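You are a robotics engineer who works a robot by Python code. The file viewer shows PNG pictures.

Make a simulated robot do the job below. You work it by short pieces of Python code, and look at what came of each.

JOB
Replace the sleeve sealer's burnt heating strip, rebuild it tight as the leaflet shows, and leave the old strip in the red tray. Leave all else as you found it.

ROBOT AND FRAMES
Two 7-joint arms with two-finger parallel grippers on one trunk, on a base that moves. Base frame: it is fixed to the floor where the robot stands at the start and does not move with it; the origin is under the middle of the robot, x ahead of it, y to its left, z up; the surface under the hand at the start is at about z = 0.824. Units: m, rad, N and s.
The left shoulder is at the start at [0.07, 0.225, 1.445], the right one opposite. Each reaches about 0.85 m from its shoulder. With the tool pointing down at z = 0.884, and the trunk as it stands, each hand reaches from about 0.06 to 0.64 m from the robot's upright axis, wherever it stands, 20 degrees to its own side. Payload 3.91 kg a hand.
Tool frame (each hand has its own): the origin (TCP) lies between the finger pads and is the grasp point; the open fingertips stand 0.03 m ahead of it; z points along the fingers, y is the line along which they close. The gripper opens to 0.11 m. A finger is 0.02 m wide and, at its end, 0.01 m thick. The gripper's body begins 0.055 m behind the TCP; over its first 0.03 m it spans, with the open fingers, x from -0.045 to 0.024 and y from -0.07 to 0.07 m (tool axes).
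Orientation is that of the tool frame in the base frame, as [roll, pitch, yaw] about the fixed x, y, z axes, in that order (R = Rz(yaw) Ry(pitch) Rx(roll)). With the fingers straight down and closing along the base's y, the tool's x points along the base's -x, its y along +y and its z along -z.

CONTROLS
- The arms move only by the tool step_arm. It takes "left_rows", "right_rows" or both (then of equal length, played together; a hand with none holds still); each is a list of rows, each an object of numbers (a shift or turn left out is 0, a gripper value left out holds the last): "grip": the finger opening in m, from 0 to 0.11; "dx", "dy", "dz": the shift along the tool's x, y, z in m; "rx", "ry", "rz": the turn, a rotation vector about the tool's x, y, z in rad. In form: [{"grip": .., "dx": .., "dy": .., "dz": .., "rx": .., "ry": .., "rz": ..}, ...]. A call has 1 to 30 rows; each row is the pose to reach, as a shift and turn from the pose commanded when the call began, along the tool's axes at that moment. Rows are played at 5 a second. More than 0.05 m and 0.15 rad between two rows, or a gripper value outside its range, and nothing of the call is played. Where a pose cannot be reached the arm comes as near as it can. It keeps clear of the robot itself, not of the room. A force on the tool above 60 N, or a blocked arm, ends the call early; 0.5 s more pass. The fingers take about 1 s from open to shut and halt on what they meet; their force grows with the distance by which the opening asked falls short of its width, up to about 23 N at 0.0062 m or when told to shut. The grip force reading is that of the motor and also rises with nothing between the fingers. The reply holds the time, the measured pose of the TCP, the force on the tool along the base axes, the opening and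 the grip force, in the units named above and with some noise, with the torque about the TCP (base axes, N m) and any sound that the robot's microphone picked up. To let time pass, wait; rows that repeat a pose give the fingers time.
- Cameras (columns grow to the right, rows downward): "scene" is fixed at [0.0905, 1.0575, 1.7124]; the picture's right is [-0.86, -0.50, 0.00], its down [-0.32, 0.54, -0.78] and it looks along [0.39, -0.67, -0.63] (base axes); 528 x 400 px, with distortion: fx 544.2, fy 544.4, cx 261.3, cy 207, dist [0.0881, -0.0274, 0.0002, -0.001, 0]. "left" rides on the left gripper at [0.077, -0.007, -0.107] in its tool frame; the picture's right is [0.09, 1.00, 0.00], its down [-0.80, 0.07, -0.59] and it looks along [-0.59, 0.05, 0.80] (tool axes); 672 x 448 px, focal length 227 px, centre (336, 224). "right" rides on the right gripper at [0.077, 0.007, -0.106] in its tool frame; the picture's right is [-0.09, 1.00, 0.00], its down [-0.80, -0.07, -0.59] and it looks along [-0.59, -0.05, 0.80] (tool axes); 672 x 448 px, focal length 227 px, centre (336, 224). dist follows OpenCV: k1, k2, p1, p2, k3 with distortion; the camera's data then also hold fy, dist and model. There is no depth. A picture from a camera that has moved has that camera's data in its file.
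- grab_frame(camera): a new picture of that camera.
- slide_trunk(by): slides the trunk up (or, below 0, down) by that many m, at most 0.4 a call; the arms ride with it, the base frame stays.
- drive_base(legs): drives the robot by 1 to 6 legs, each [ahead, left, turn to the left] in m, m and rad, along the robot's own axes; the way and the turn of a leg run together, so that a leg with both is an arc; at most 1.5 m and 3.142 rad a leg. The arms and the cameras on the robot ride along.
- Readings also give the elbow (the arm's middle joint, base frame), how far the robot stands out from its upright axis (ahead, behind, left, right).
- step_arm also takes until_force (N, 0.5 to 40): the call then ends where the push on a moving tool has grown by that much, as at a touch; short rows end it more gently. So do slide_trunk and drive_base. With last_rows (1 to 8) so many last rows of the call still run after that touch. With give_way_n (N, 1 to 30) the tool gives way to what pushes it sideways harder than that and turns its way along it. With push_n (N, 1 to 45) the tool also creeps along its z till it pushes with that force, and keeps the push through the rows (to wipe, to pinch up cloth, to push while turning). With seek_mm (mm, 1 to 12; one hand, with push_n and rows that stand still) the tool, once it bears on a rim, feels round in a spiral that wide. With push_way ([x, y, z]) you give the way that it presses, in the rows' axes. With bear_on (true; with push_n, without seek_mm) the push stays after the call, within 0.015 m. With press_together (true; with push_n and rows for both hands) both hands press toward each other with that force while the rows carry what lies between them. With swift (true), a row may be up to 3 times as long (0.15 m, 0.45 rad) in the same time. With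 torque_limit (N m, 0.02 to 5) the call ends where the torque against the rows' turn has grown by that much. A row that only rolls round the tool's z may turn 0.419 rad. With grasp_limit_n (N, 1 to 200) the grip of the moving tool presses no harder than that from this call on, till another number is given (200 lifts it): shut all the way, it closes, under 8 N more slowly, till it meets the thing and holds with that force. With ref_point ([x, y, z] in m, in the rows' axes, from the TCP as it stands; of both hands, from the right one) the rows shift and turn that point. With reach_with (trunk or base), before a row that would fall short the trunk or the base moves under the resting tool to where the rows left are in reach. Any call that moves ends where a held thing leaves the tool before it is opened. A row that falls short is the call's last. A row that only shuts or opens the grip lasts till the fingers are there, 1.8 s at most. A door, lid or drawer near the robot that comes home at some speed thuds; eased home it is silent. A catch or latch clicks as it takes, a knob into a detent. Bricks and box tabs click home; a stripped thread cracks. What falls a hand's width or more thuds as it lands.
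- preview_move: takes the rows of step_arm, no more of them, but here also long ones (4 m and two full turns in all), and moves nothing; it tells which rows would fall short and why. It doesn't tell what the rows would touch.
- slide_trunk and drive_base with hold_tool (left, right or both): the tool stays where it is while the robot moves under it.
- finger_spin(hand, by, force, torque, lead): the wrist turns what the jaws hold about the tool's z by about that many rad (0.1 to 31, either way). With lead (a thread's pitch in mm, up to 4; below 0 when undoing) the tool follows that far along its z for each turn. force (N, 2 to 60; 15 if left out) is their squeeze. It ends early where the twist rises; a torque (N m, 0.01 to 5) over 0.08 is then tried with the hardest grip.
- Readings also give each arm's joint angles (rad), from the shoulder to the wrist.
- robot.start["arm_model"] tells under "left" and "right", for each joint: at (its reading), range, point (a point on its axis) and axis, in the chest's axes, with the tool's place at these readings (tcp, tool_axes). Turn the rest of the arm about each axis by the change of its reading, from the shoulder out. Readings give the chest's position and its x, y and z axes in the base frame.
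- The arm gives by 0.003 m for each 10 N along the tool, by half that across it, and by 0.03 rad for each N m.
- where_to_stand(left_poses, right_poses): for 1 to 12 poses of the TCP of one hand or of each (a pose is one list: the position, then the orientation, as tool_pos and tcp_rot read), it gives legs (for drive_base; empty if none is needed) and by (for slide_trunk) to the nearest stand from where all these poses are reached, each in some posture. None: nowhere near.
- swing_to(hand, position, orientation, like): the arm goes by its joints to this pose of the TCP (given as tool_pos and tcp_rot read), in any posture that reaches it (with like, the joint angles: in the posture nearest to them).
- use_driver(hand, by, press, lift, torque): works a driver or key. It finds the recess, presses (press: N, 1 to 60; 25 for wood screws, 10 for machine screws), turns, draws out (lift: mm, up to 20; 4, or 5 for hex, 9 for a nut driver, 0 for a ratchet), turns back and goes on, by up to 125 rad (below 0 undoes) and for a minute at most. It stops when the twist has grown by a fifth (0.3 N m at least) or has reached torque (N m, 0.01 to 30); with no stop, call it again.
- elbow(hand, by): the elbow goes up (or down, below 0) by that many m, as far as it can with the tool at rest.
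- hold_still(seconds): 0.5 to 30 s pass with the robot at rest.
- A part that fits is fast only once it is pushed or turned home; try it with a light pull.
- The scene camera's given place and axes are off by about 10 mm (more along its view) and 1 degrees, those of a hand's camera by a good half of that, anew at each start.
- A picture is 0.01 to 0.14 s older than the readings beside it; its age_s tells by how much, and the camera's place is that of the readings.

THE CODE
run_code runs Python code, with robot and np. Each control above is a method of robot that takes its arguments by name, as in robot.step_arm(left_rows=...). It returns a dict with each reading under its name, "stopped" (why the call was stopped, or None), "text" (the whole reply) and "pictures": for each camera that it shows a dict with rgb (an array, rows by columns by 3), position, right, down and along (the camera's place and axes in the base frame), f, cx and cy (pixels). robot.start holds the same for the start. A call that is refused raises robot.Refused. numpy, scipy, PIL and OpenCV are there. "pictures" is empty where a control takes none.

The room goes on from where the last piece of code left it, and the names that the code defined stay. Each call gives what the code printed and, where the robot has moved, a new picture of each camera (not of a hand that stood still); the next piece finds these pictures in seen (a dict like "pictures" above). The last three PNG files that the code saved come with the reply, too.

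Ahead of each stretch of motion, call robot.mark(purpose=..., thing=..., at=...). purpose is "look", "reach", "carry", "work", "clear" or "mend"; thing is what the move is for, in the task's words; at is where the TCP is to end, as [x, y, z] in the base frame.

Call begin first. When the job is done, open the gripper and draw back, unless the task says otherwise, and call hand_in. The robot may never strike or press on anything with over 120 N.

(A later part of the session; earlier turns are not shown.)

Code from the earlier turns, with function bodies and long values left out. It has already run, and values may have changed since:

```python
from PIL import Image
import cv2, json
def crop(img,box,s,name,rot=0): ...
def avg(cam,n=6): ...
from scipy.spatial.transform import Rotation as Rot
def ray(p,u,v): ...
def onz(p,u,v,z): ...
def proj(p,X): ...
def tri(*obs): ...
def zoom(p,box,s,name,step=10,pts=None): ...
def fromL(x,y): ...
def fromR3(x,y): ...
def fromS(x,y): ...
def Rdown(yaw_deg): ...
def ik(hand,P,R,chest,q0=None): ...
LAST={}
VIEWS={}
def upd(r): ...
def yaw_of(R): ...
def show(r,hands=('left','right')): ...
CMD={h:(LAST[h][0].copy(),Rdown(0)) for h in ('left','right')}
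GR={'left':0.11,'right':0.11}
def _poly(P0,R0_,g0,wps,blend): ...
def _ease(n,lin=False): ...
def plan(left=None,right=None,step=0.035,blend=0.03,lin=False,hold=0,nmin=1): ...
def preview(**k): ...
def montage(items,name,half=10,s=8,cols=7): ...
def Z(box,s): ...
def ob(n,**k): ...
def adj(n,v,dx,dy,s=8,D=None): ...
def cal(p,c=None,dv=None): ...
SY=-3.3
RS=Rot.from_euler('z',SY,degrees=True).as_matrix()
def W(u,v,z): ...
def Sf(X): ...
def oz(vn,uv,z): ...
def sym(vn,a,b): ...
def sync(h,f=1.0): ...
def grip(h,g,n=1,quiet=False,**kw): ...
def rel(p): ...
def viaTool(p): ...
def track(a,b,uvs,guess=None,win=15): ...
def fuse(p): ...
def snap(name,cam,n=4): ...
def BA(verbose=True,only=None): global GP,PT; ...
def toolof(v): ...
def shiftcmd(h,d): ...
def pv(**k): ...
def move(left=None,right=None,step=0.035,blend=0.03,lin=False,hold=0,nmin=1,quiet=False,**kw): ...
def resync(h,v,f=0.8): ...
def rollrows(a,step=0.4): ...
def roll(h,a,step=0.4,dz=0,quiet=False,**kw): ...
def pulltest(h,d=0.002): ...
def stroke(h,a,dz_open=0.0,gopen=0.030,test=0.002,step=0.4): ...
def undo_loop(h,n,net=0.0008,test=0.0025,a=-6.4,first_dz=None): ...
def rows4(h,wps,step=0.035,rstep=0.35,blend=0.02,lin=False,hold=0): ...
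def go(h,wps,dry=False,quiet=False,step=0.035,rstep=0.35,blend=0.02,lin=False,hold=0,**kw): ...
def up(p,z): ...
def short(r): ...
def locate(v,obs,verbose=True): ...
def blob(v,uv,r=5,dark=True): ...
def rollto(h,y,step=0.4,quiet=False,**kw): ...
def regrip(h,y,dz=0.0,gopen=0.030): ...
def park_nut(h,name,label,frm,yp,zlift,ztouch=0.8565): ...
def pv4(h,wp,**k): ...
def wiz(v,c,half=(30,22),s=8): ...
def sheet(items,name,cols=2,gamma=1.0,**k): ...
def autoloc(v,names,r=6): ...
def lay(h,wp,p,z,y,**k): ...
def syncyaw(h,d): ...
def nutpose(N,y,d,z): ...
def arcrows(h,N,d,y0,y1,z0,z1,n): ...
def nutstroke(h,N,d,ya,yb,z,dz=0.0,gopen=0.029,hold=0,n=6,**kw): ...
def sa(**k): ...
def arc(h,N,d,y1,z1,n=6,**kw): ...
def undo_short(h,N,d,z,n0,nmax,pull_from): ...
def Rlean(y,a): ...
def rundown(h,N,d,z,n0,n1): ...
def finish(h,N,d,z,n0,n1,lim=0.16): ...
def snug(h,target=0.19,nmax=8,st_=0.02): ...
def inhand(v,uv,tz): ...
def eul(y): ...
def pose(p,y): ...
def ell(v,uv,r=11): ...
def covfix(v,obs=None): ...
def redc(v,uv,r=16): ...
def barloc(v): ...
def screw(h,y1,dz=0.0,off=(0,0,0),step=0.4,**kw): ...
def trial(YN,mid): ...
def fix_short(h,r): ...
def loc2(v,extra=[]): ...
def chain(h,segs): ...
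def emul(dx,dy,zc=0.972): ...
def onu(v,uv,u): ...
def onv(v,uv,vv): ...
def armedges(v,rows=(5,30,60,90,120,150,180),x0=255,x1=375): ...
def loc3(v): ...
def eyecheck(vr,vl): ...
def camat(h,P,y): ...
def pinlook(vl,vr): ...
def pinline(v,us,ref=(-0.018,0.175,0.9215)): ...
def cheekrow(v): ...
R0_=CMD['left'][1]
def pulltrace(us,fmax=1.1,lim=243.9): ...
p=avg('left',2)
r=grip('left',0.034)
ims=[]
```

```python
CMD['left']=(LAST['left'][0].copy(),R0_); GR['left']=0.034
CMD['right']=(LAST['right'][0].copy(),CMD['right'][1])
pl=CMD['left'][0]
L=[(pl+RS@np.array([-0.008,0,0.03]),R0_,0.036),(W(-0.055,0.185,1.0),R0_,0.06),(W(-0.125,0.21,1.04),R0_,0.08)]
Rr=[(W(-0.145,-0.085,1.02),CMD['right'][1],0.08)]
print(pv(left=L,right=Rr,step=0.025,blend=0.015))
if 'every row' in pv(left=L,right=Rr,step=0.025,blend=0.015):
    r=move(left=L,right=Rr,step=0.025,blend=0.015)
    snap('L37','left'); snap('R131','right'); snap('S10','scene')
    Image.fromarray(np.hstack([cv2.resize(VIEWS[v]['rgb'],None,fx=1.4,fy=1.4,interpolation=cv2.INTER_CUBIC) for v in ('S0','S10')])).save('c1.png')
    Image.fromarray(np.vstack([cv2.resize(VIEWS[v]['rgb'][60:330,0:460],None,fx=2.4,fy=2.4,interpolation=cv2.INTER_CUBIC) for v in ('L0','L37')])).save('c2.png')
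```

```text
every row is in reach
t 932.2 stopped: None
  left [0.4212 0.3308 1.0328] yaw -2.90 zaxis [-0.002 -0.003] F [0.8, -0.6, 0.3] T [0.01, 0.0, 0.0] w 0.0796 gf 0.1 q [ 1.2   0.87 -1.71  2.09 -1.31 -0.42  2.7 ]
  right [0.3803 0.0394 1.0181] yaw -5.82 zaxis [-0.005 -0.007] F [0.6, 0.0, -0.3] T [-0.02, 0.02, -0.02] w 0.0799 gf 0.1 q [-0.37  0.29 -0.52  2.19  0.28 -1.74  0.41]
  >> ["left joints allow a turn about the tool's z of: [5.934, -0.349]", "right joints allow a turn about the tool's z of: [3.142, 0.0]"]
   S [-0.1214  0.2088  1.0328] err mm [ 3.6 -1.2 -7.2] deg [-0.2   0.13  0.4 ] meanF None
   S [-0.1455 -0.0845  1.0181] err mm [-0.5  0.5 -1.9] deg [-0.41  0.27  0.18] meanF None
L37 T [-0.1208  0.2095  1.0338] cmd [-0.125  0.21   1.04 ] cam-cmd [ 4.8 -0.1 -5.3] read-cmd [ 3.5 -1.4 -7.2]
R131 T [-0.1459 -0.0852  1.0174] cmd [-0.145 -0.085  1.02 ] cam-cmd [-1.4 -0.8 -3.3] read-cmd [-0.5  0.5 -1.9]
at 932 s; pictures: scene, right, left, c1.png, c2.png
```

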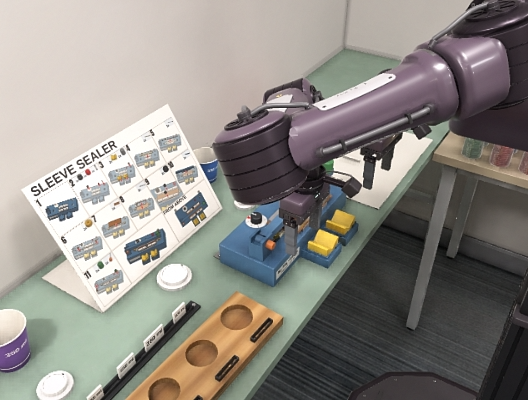

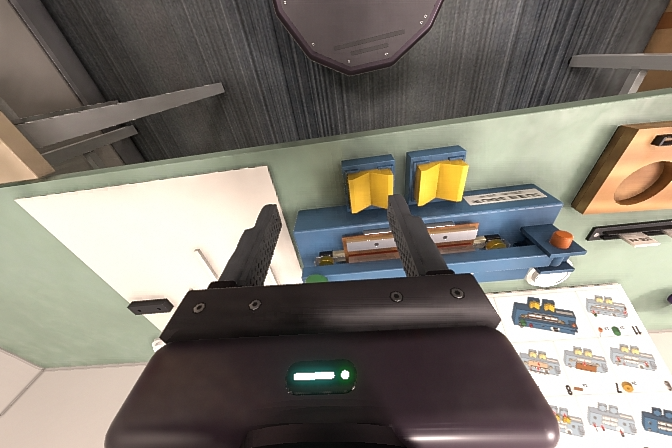

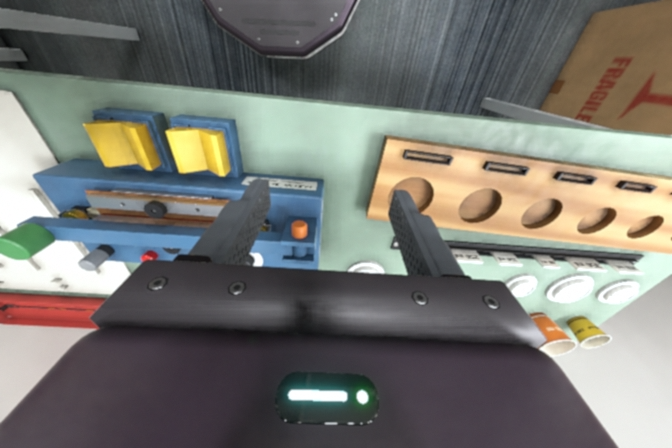

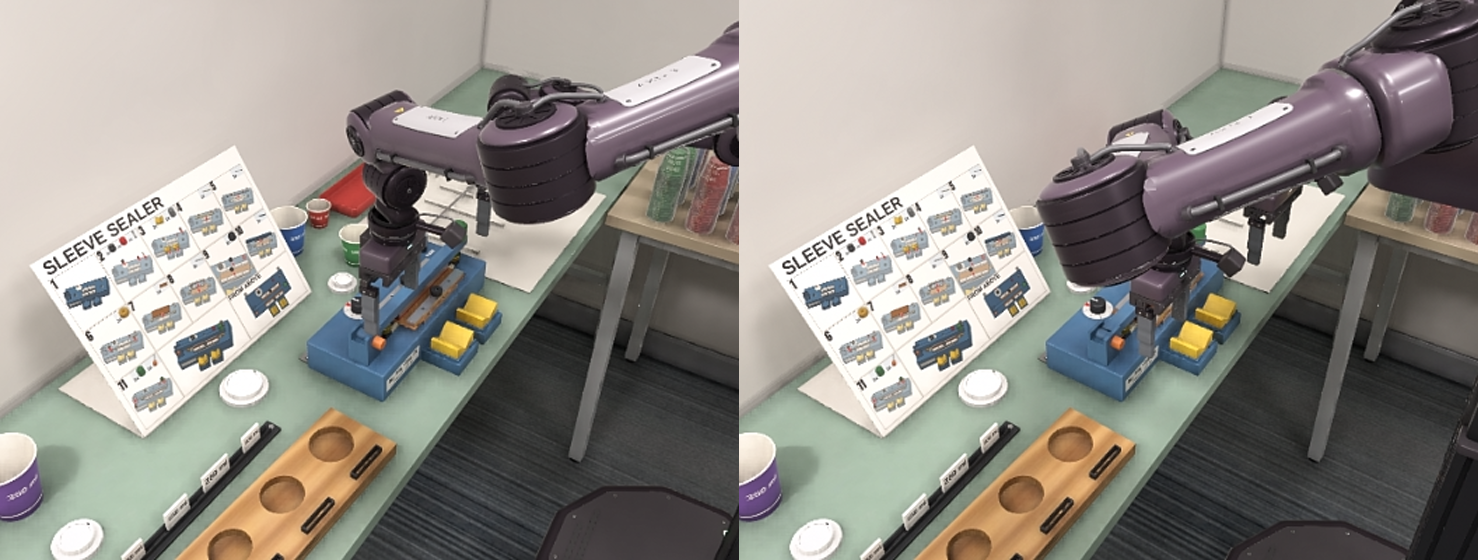

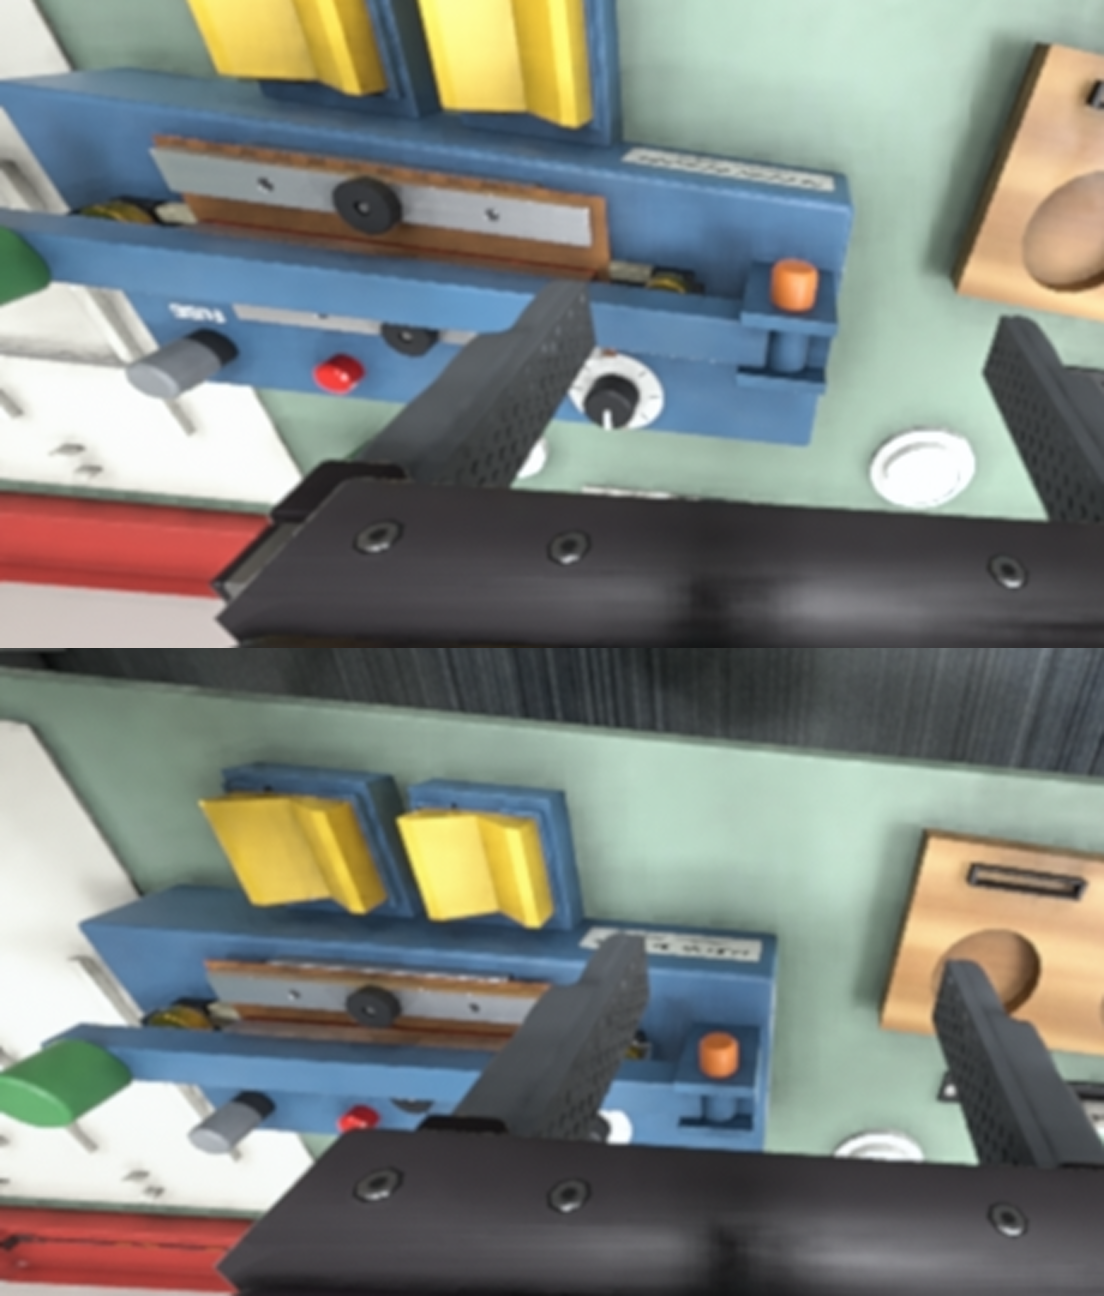

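```python
r=upd(robot.hold_still(seconds=3)); snap('R132','right'); snap('L38','left')
ims=[]
for v in ('R131','R132'):
    zoom(VIEWS[v],(510,210,600,290),7,'c1.png',10,pts=[proj(cal(v),W(u,0.175,0.9215)) for u in (-0.018,-0.040)]); ims.append(np.array(Image.open('c1.png')))
Image.fromarray(np.hstack(ims)).save('c1.png')
zoom(VIEWS['R132'],(285,185,600,300),4,'c2.png',20,pts=[proj(cal('R132'),W(-0.011,vv,0.930)) for vv in (-0.14,-0.07,0.0,0.07,0.14)])
zoom(VIEWS['L38'],(0,180,340,340),4,'c3.png',20,pts=[proj(cal('L38'),W(uu,vv,0.930)) for vv in (-0.14,-0.07,0.0,0.07,0.14) for uu in (-0.011,0.011)])
print(np.abs(VIEWS['R131']['rgb'][225:255,545:580].astype(float)-VIEWS['R132']['rgb'][225:255,545:580]).mean())
```

```text
R132 T [-0.1459 -0.0852  1.0174] cmd [-0.145 -0.085  1.02 ] cam-cmd [-1.4 -0.8 -3.3] read-cmd [-0.5  0.5 -1.9]
L38 T [-0.1209  0.2095  1.0339] cmd [-0.125  0.21   1.04 ] cam-cmd [ 4.8 -0.1 -5.2] read-cmd [ 3.4 -1.3 -7.1]
2.772698412698413
at 935 s; pictures: scene, c1.png, c2.png, c3.png
```

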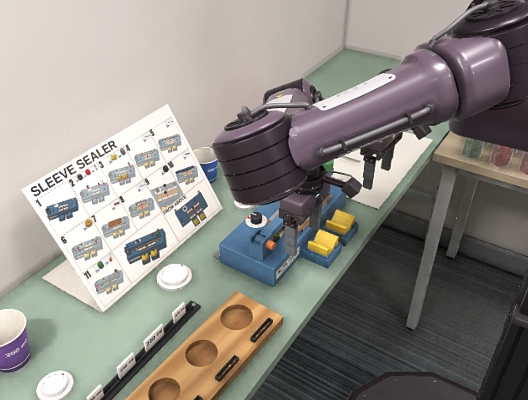

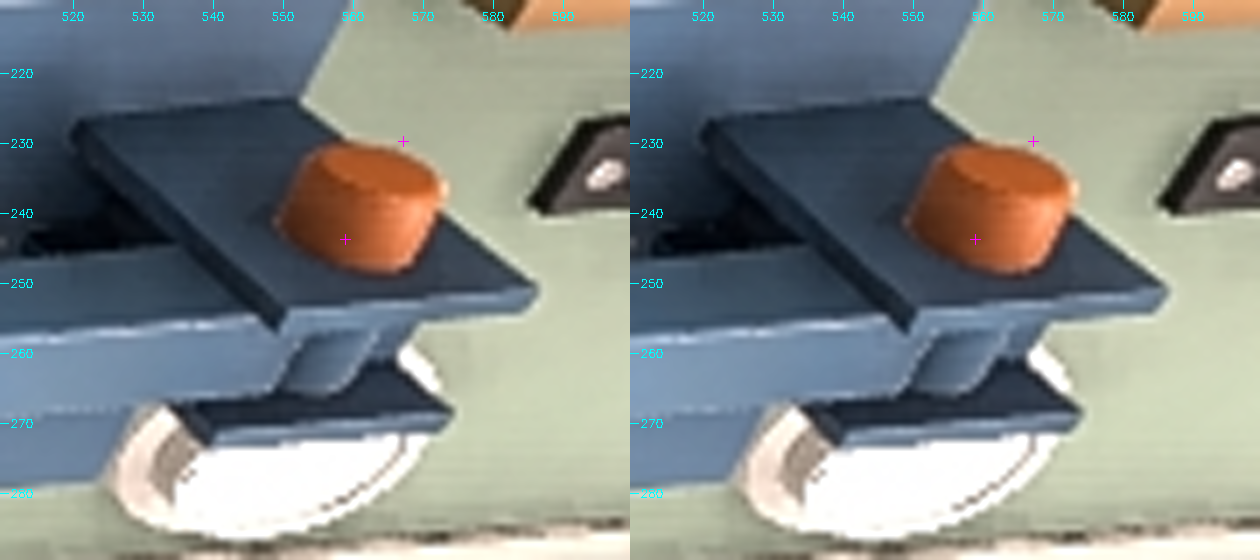

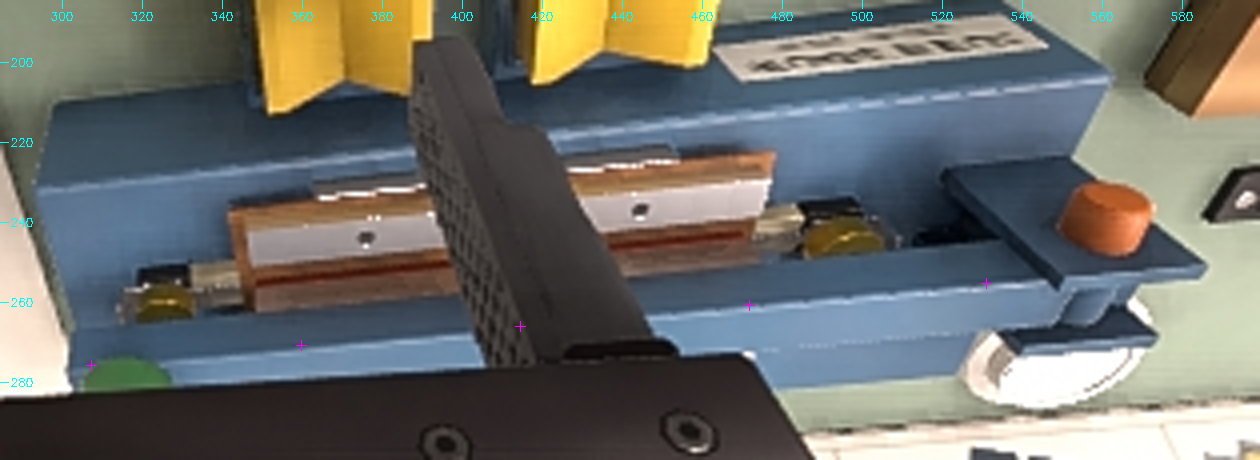

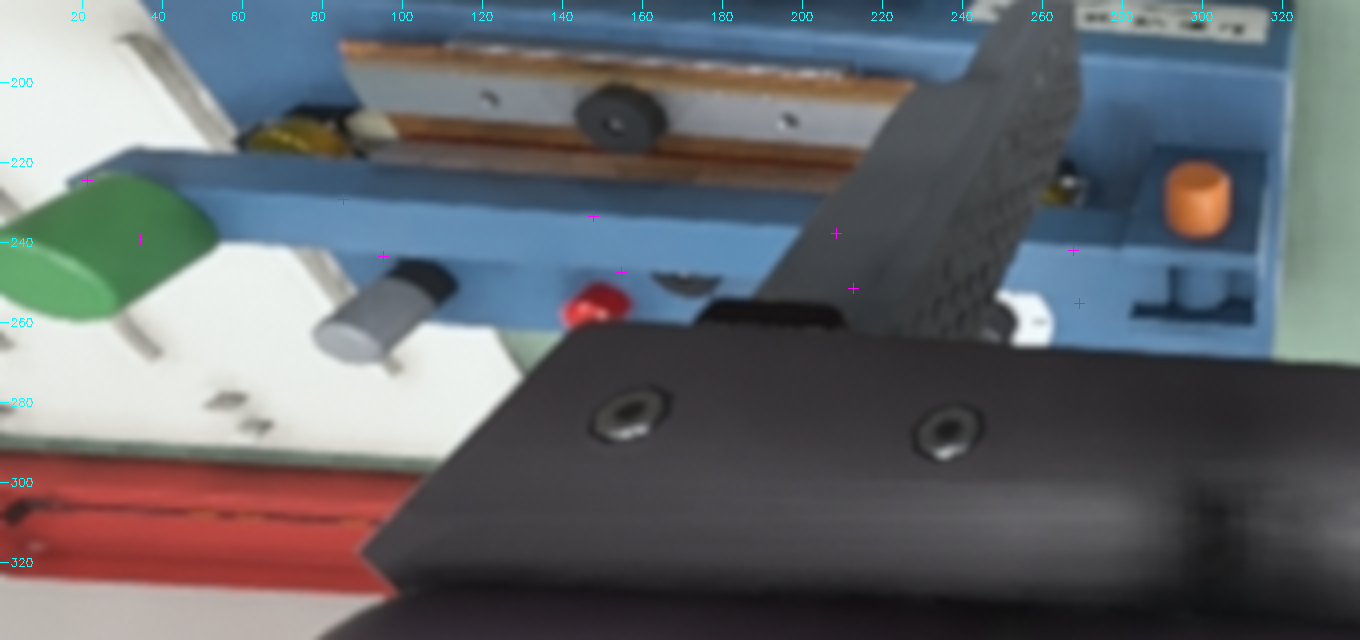

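Request:
hand_in()

```text
Handed in.
```

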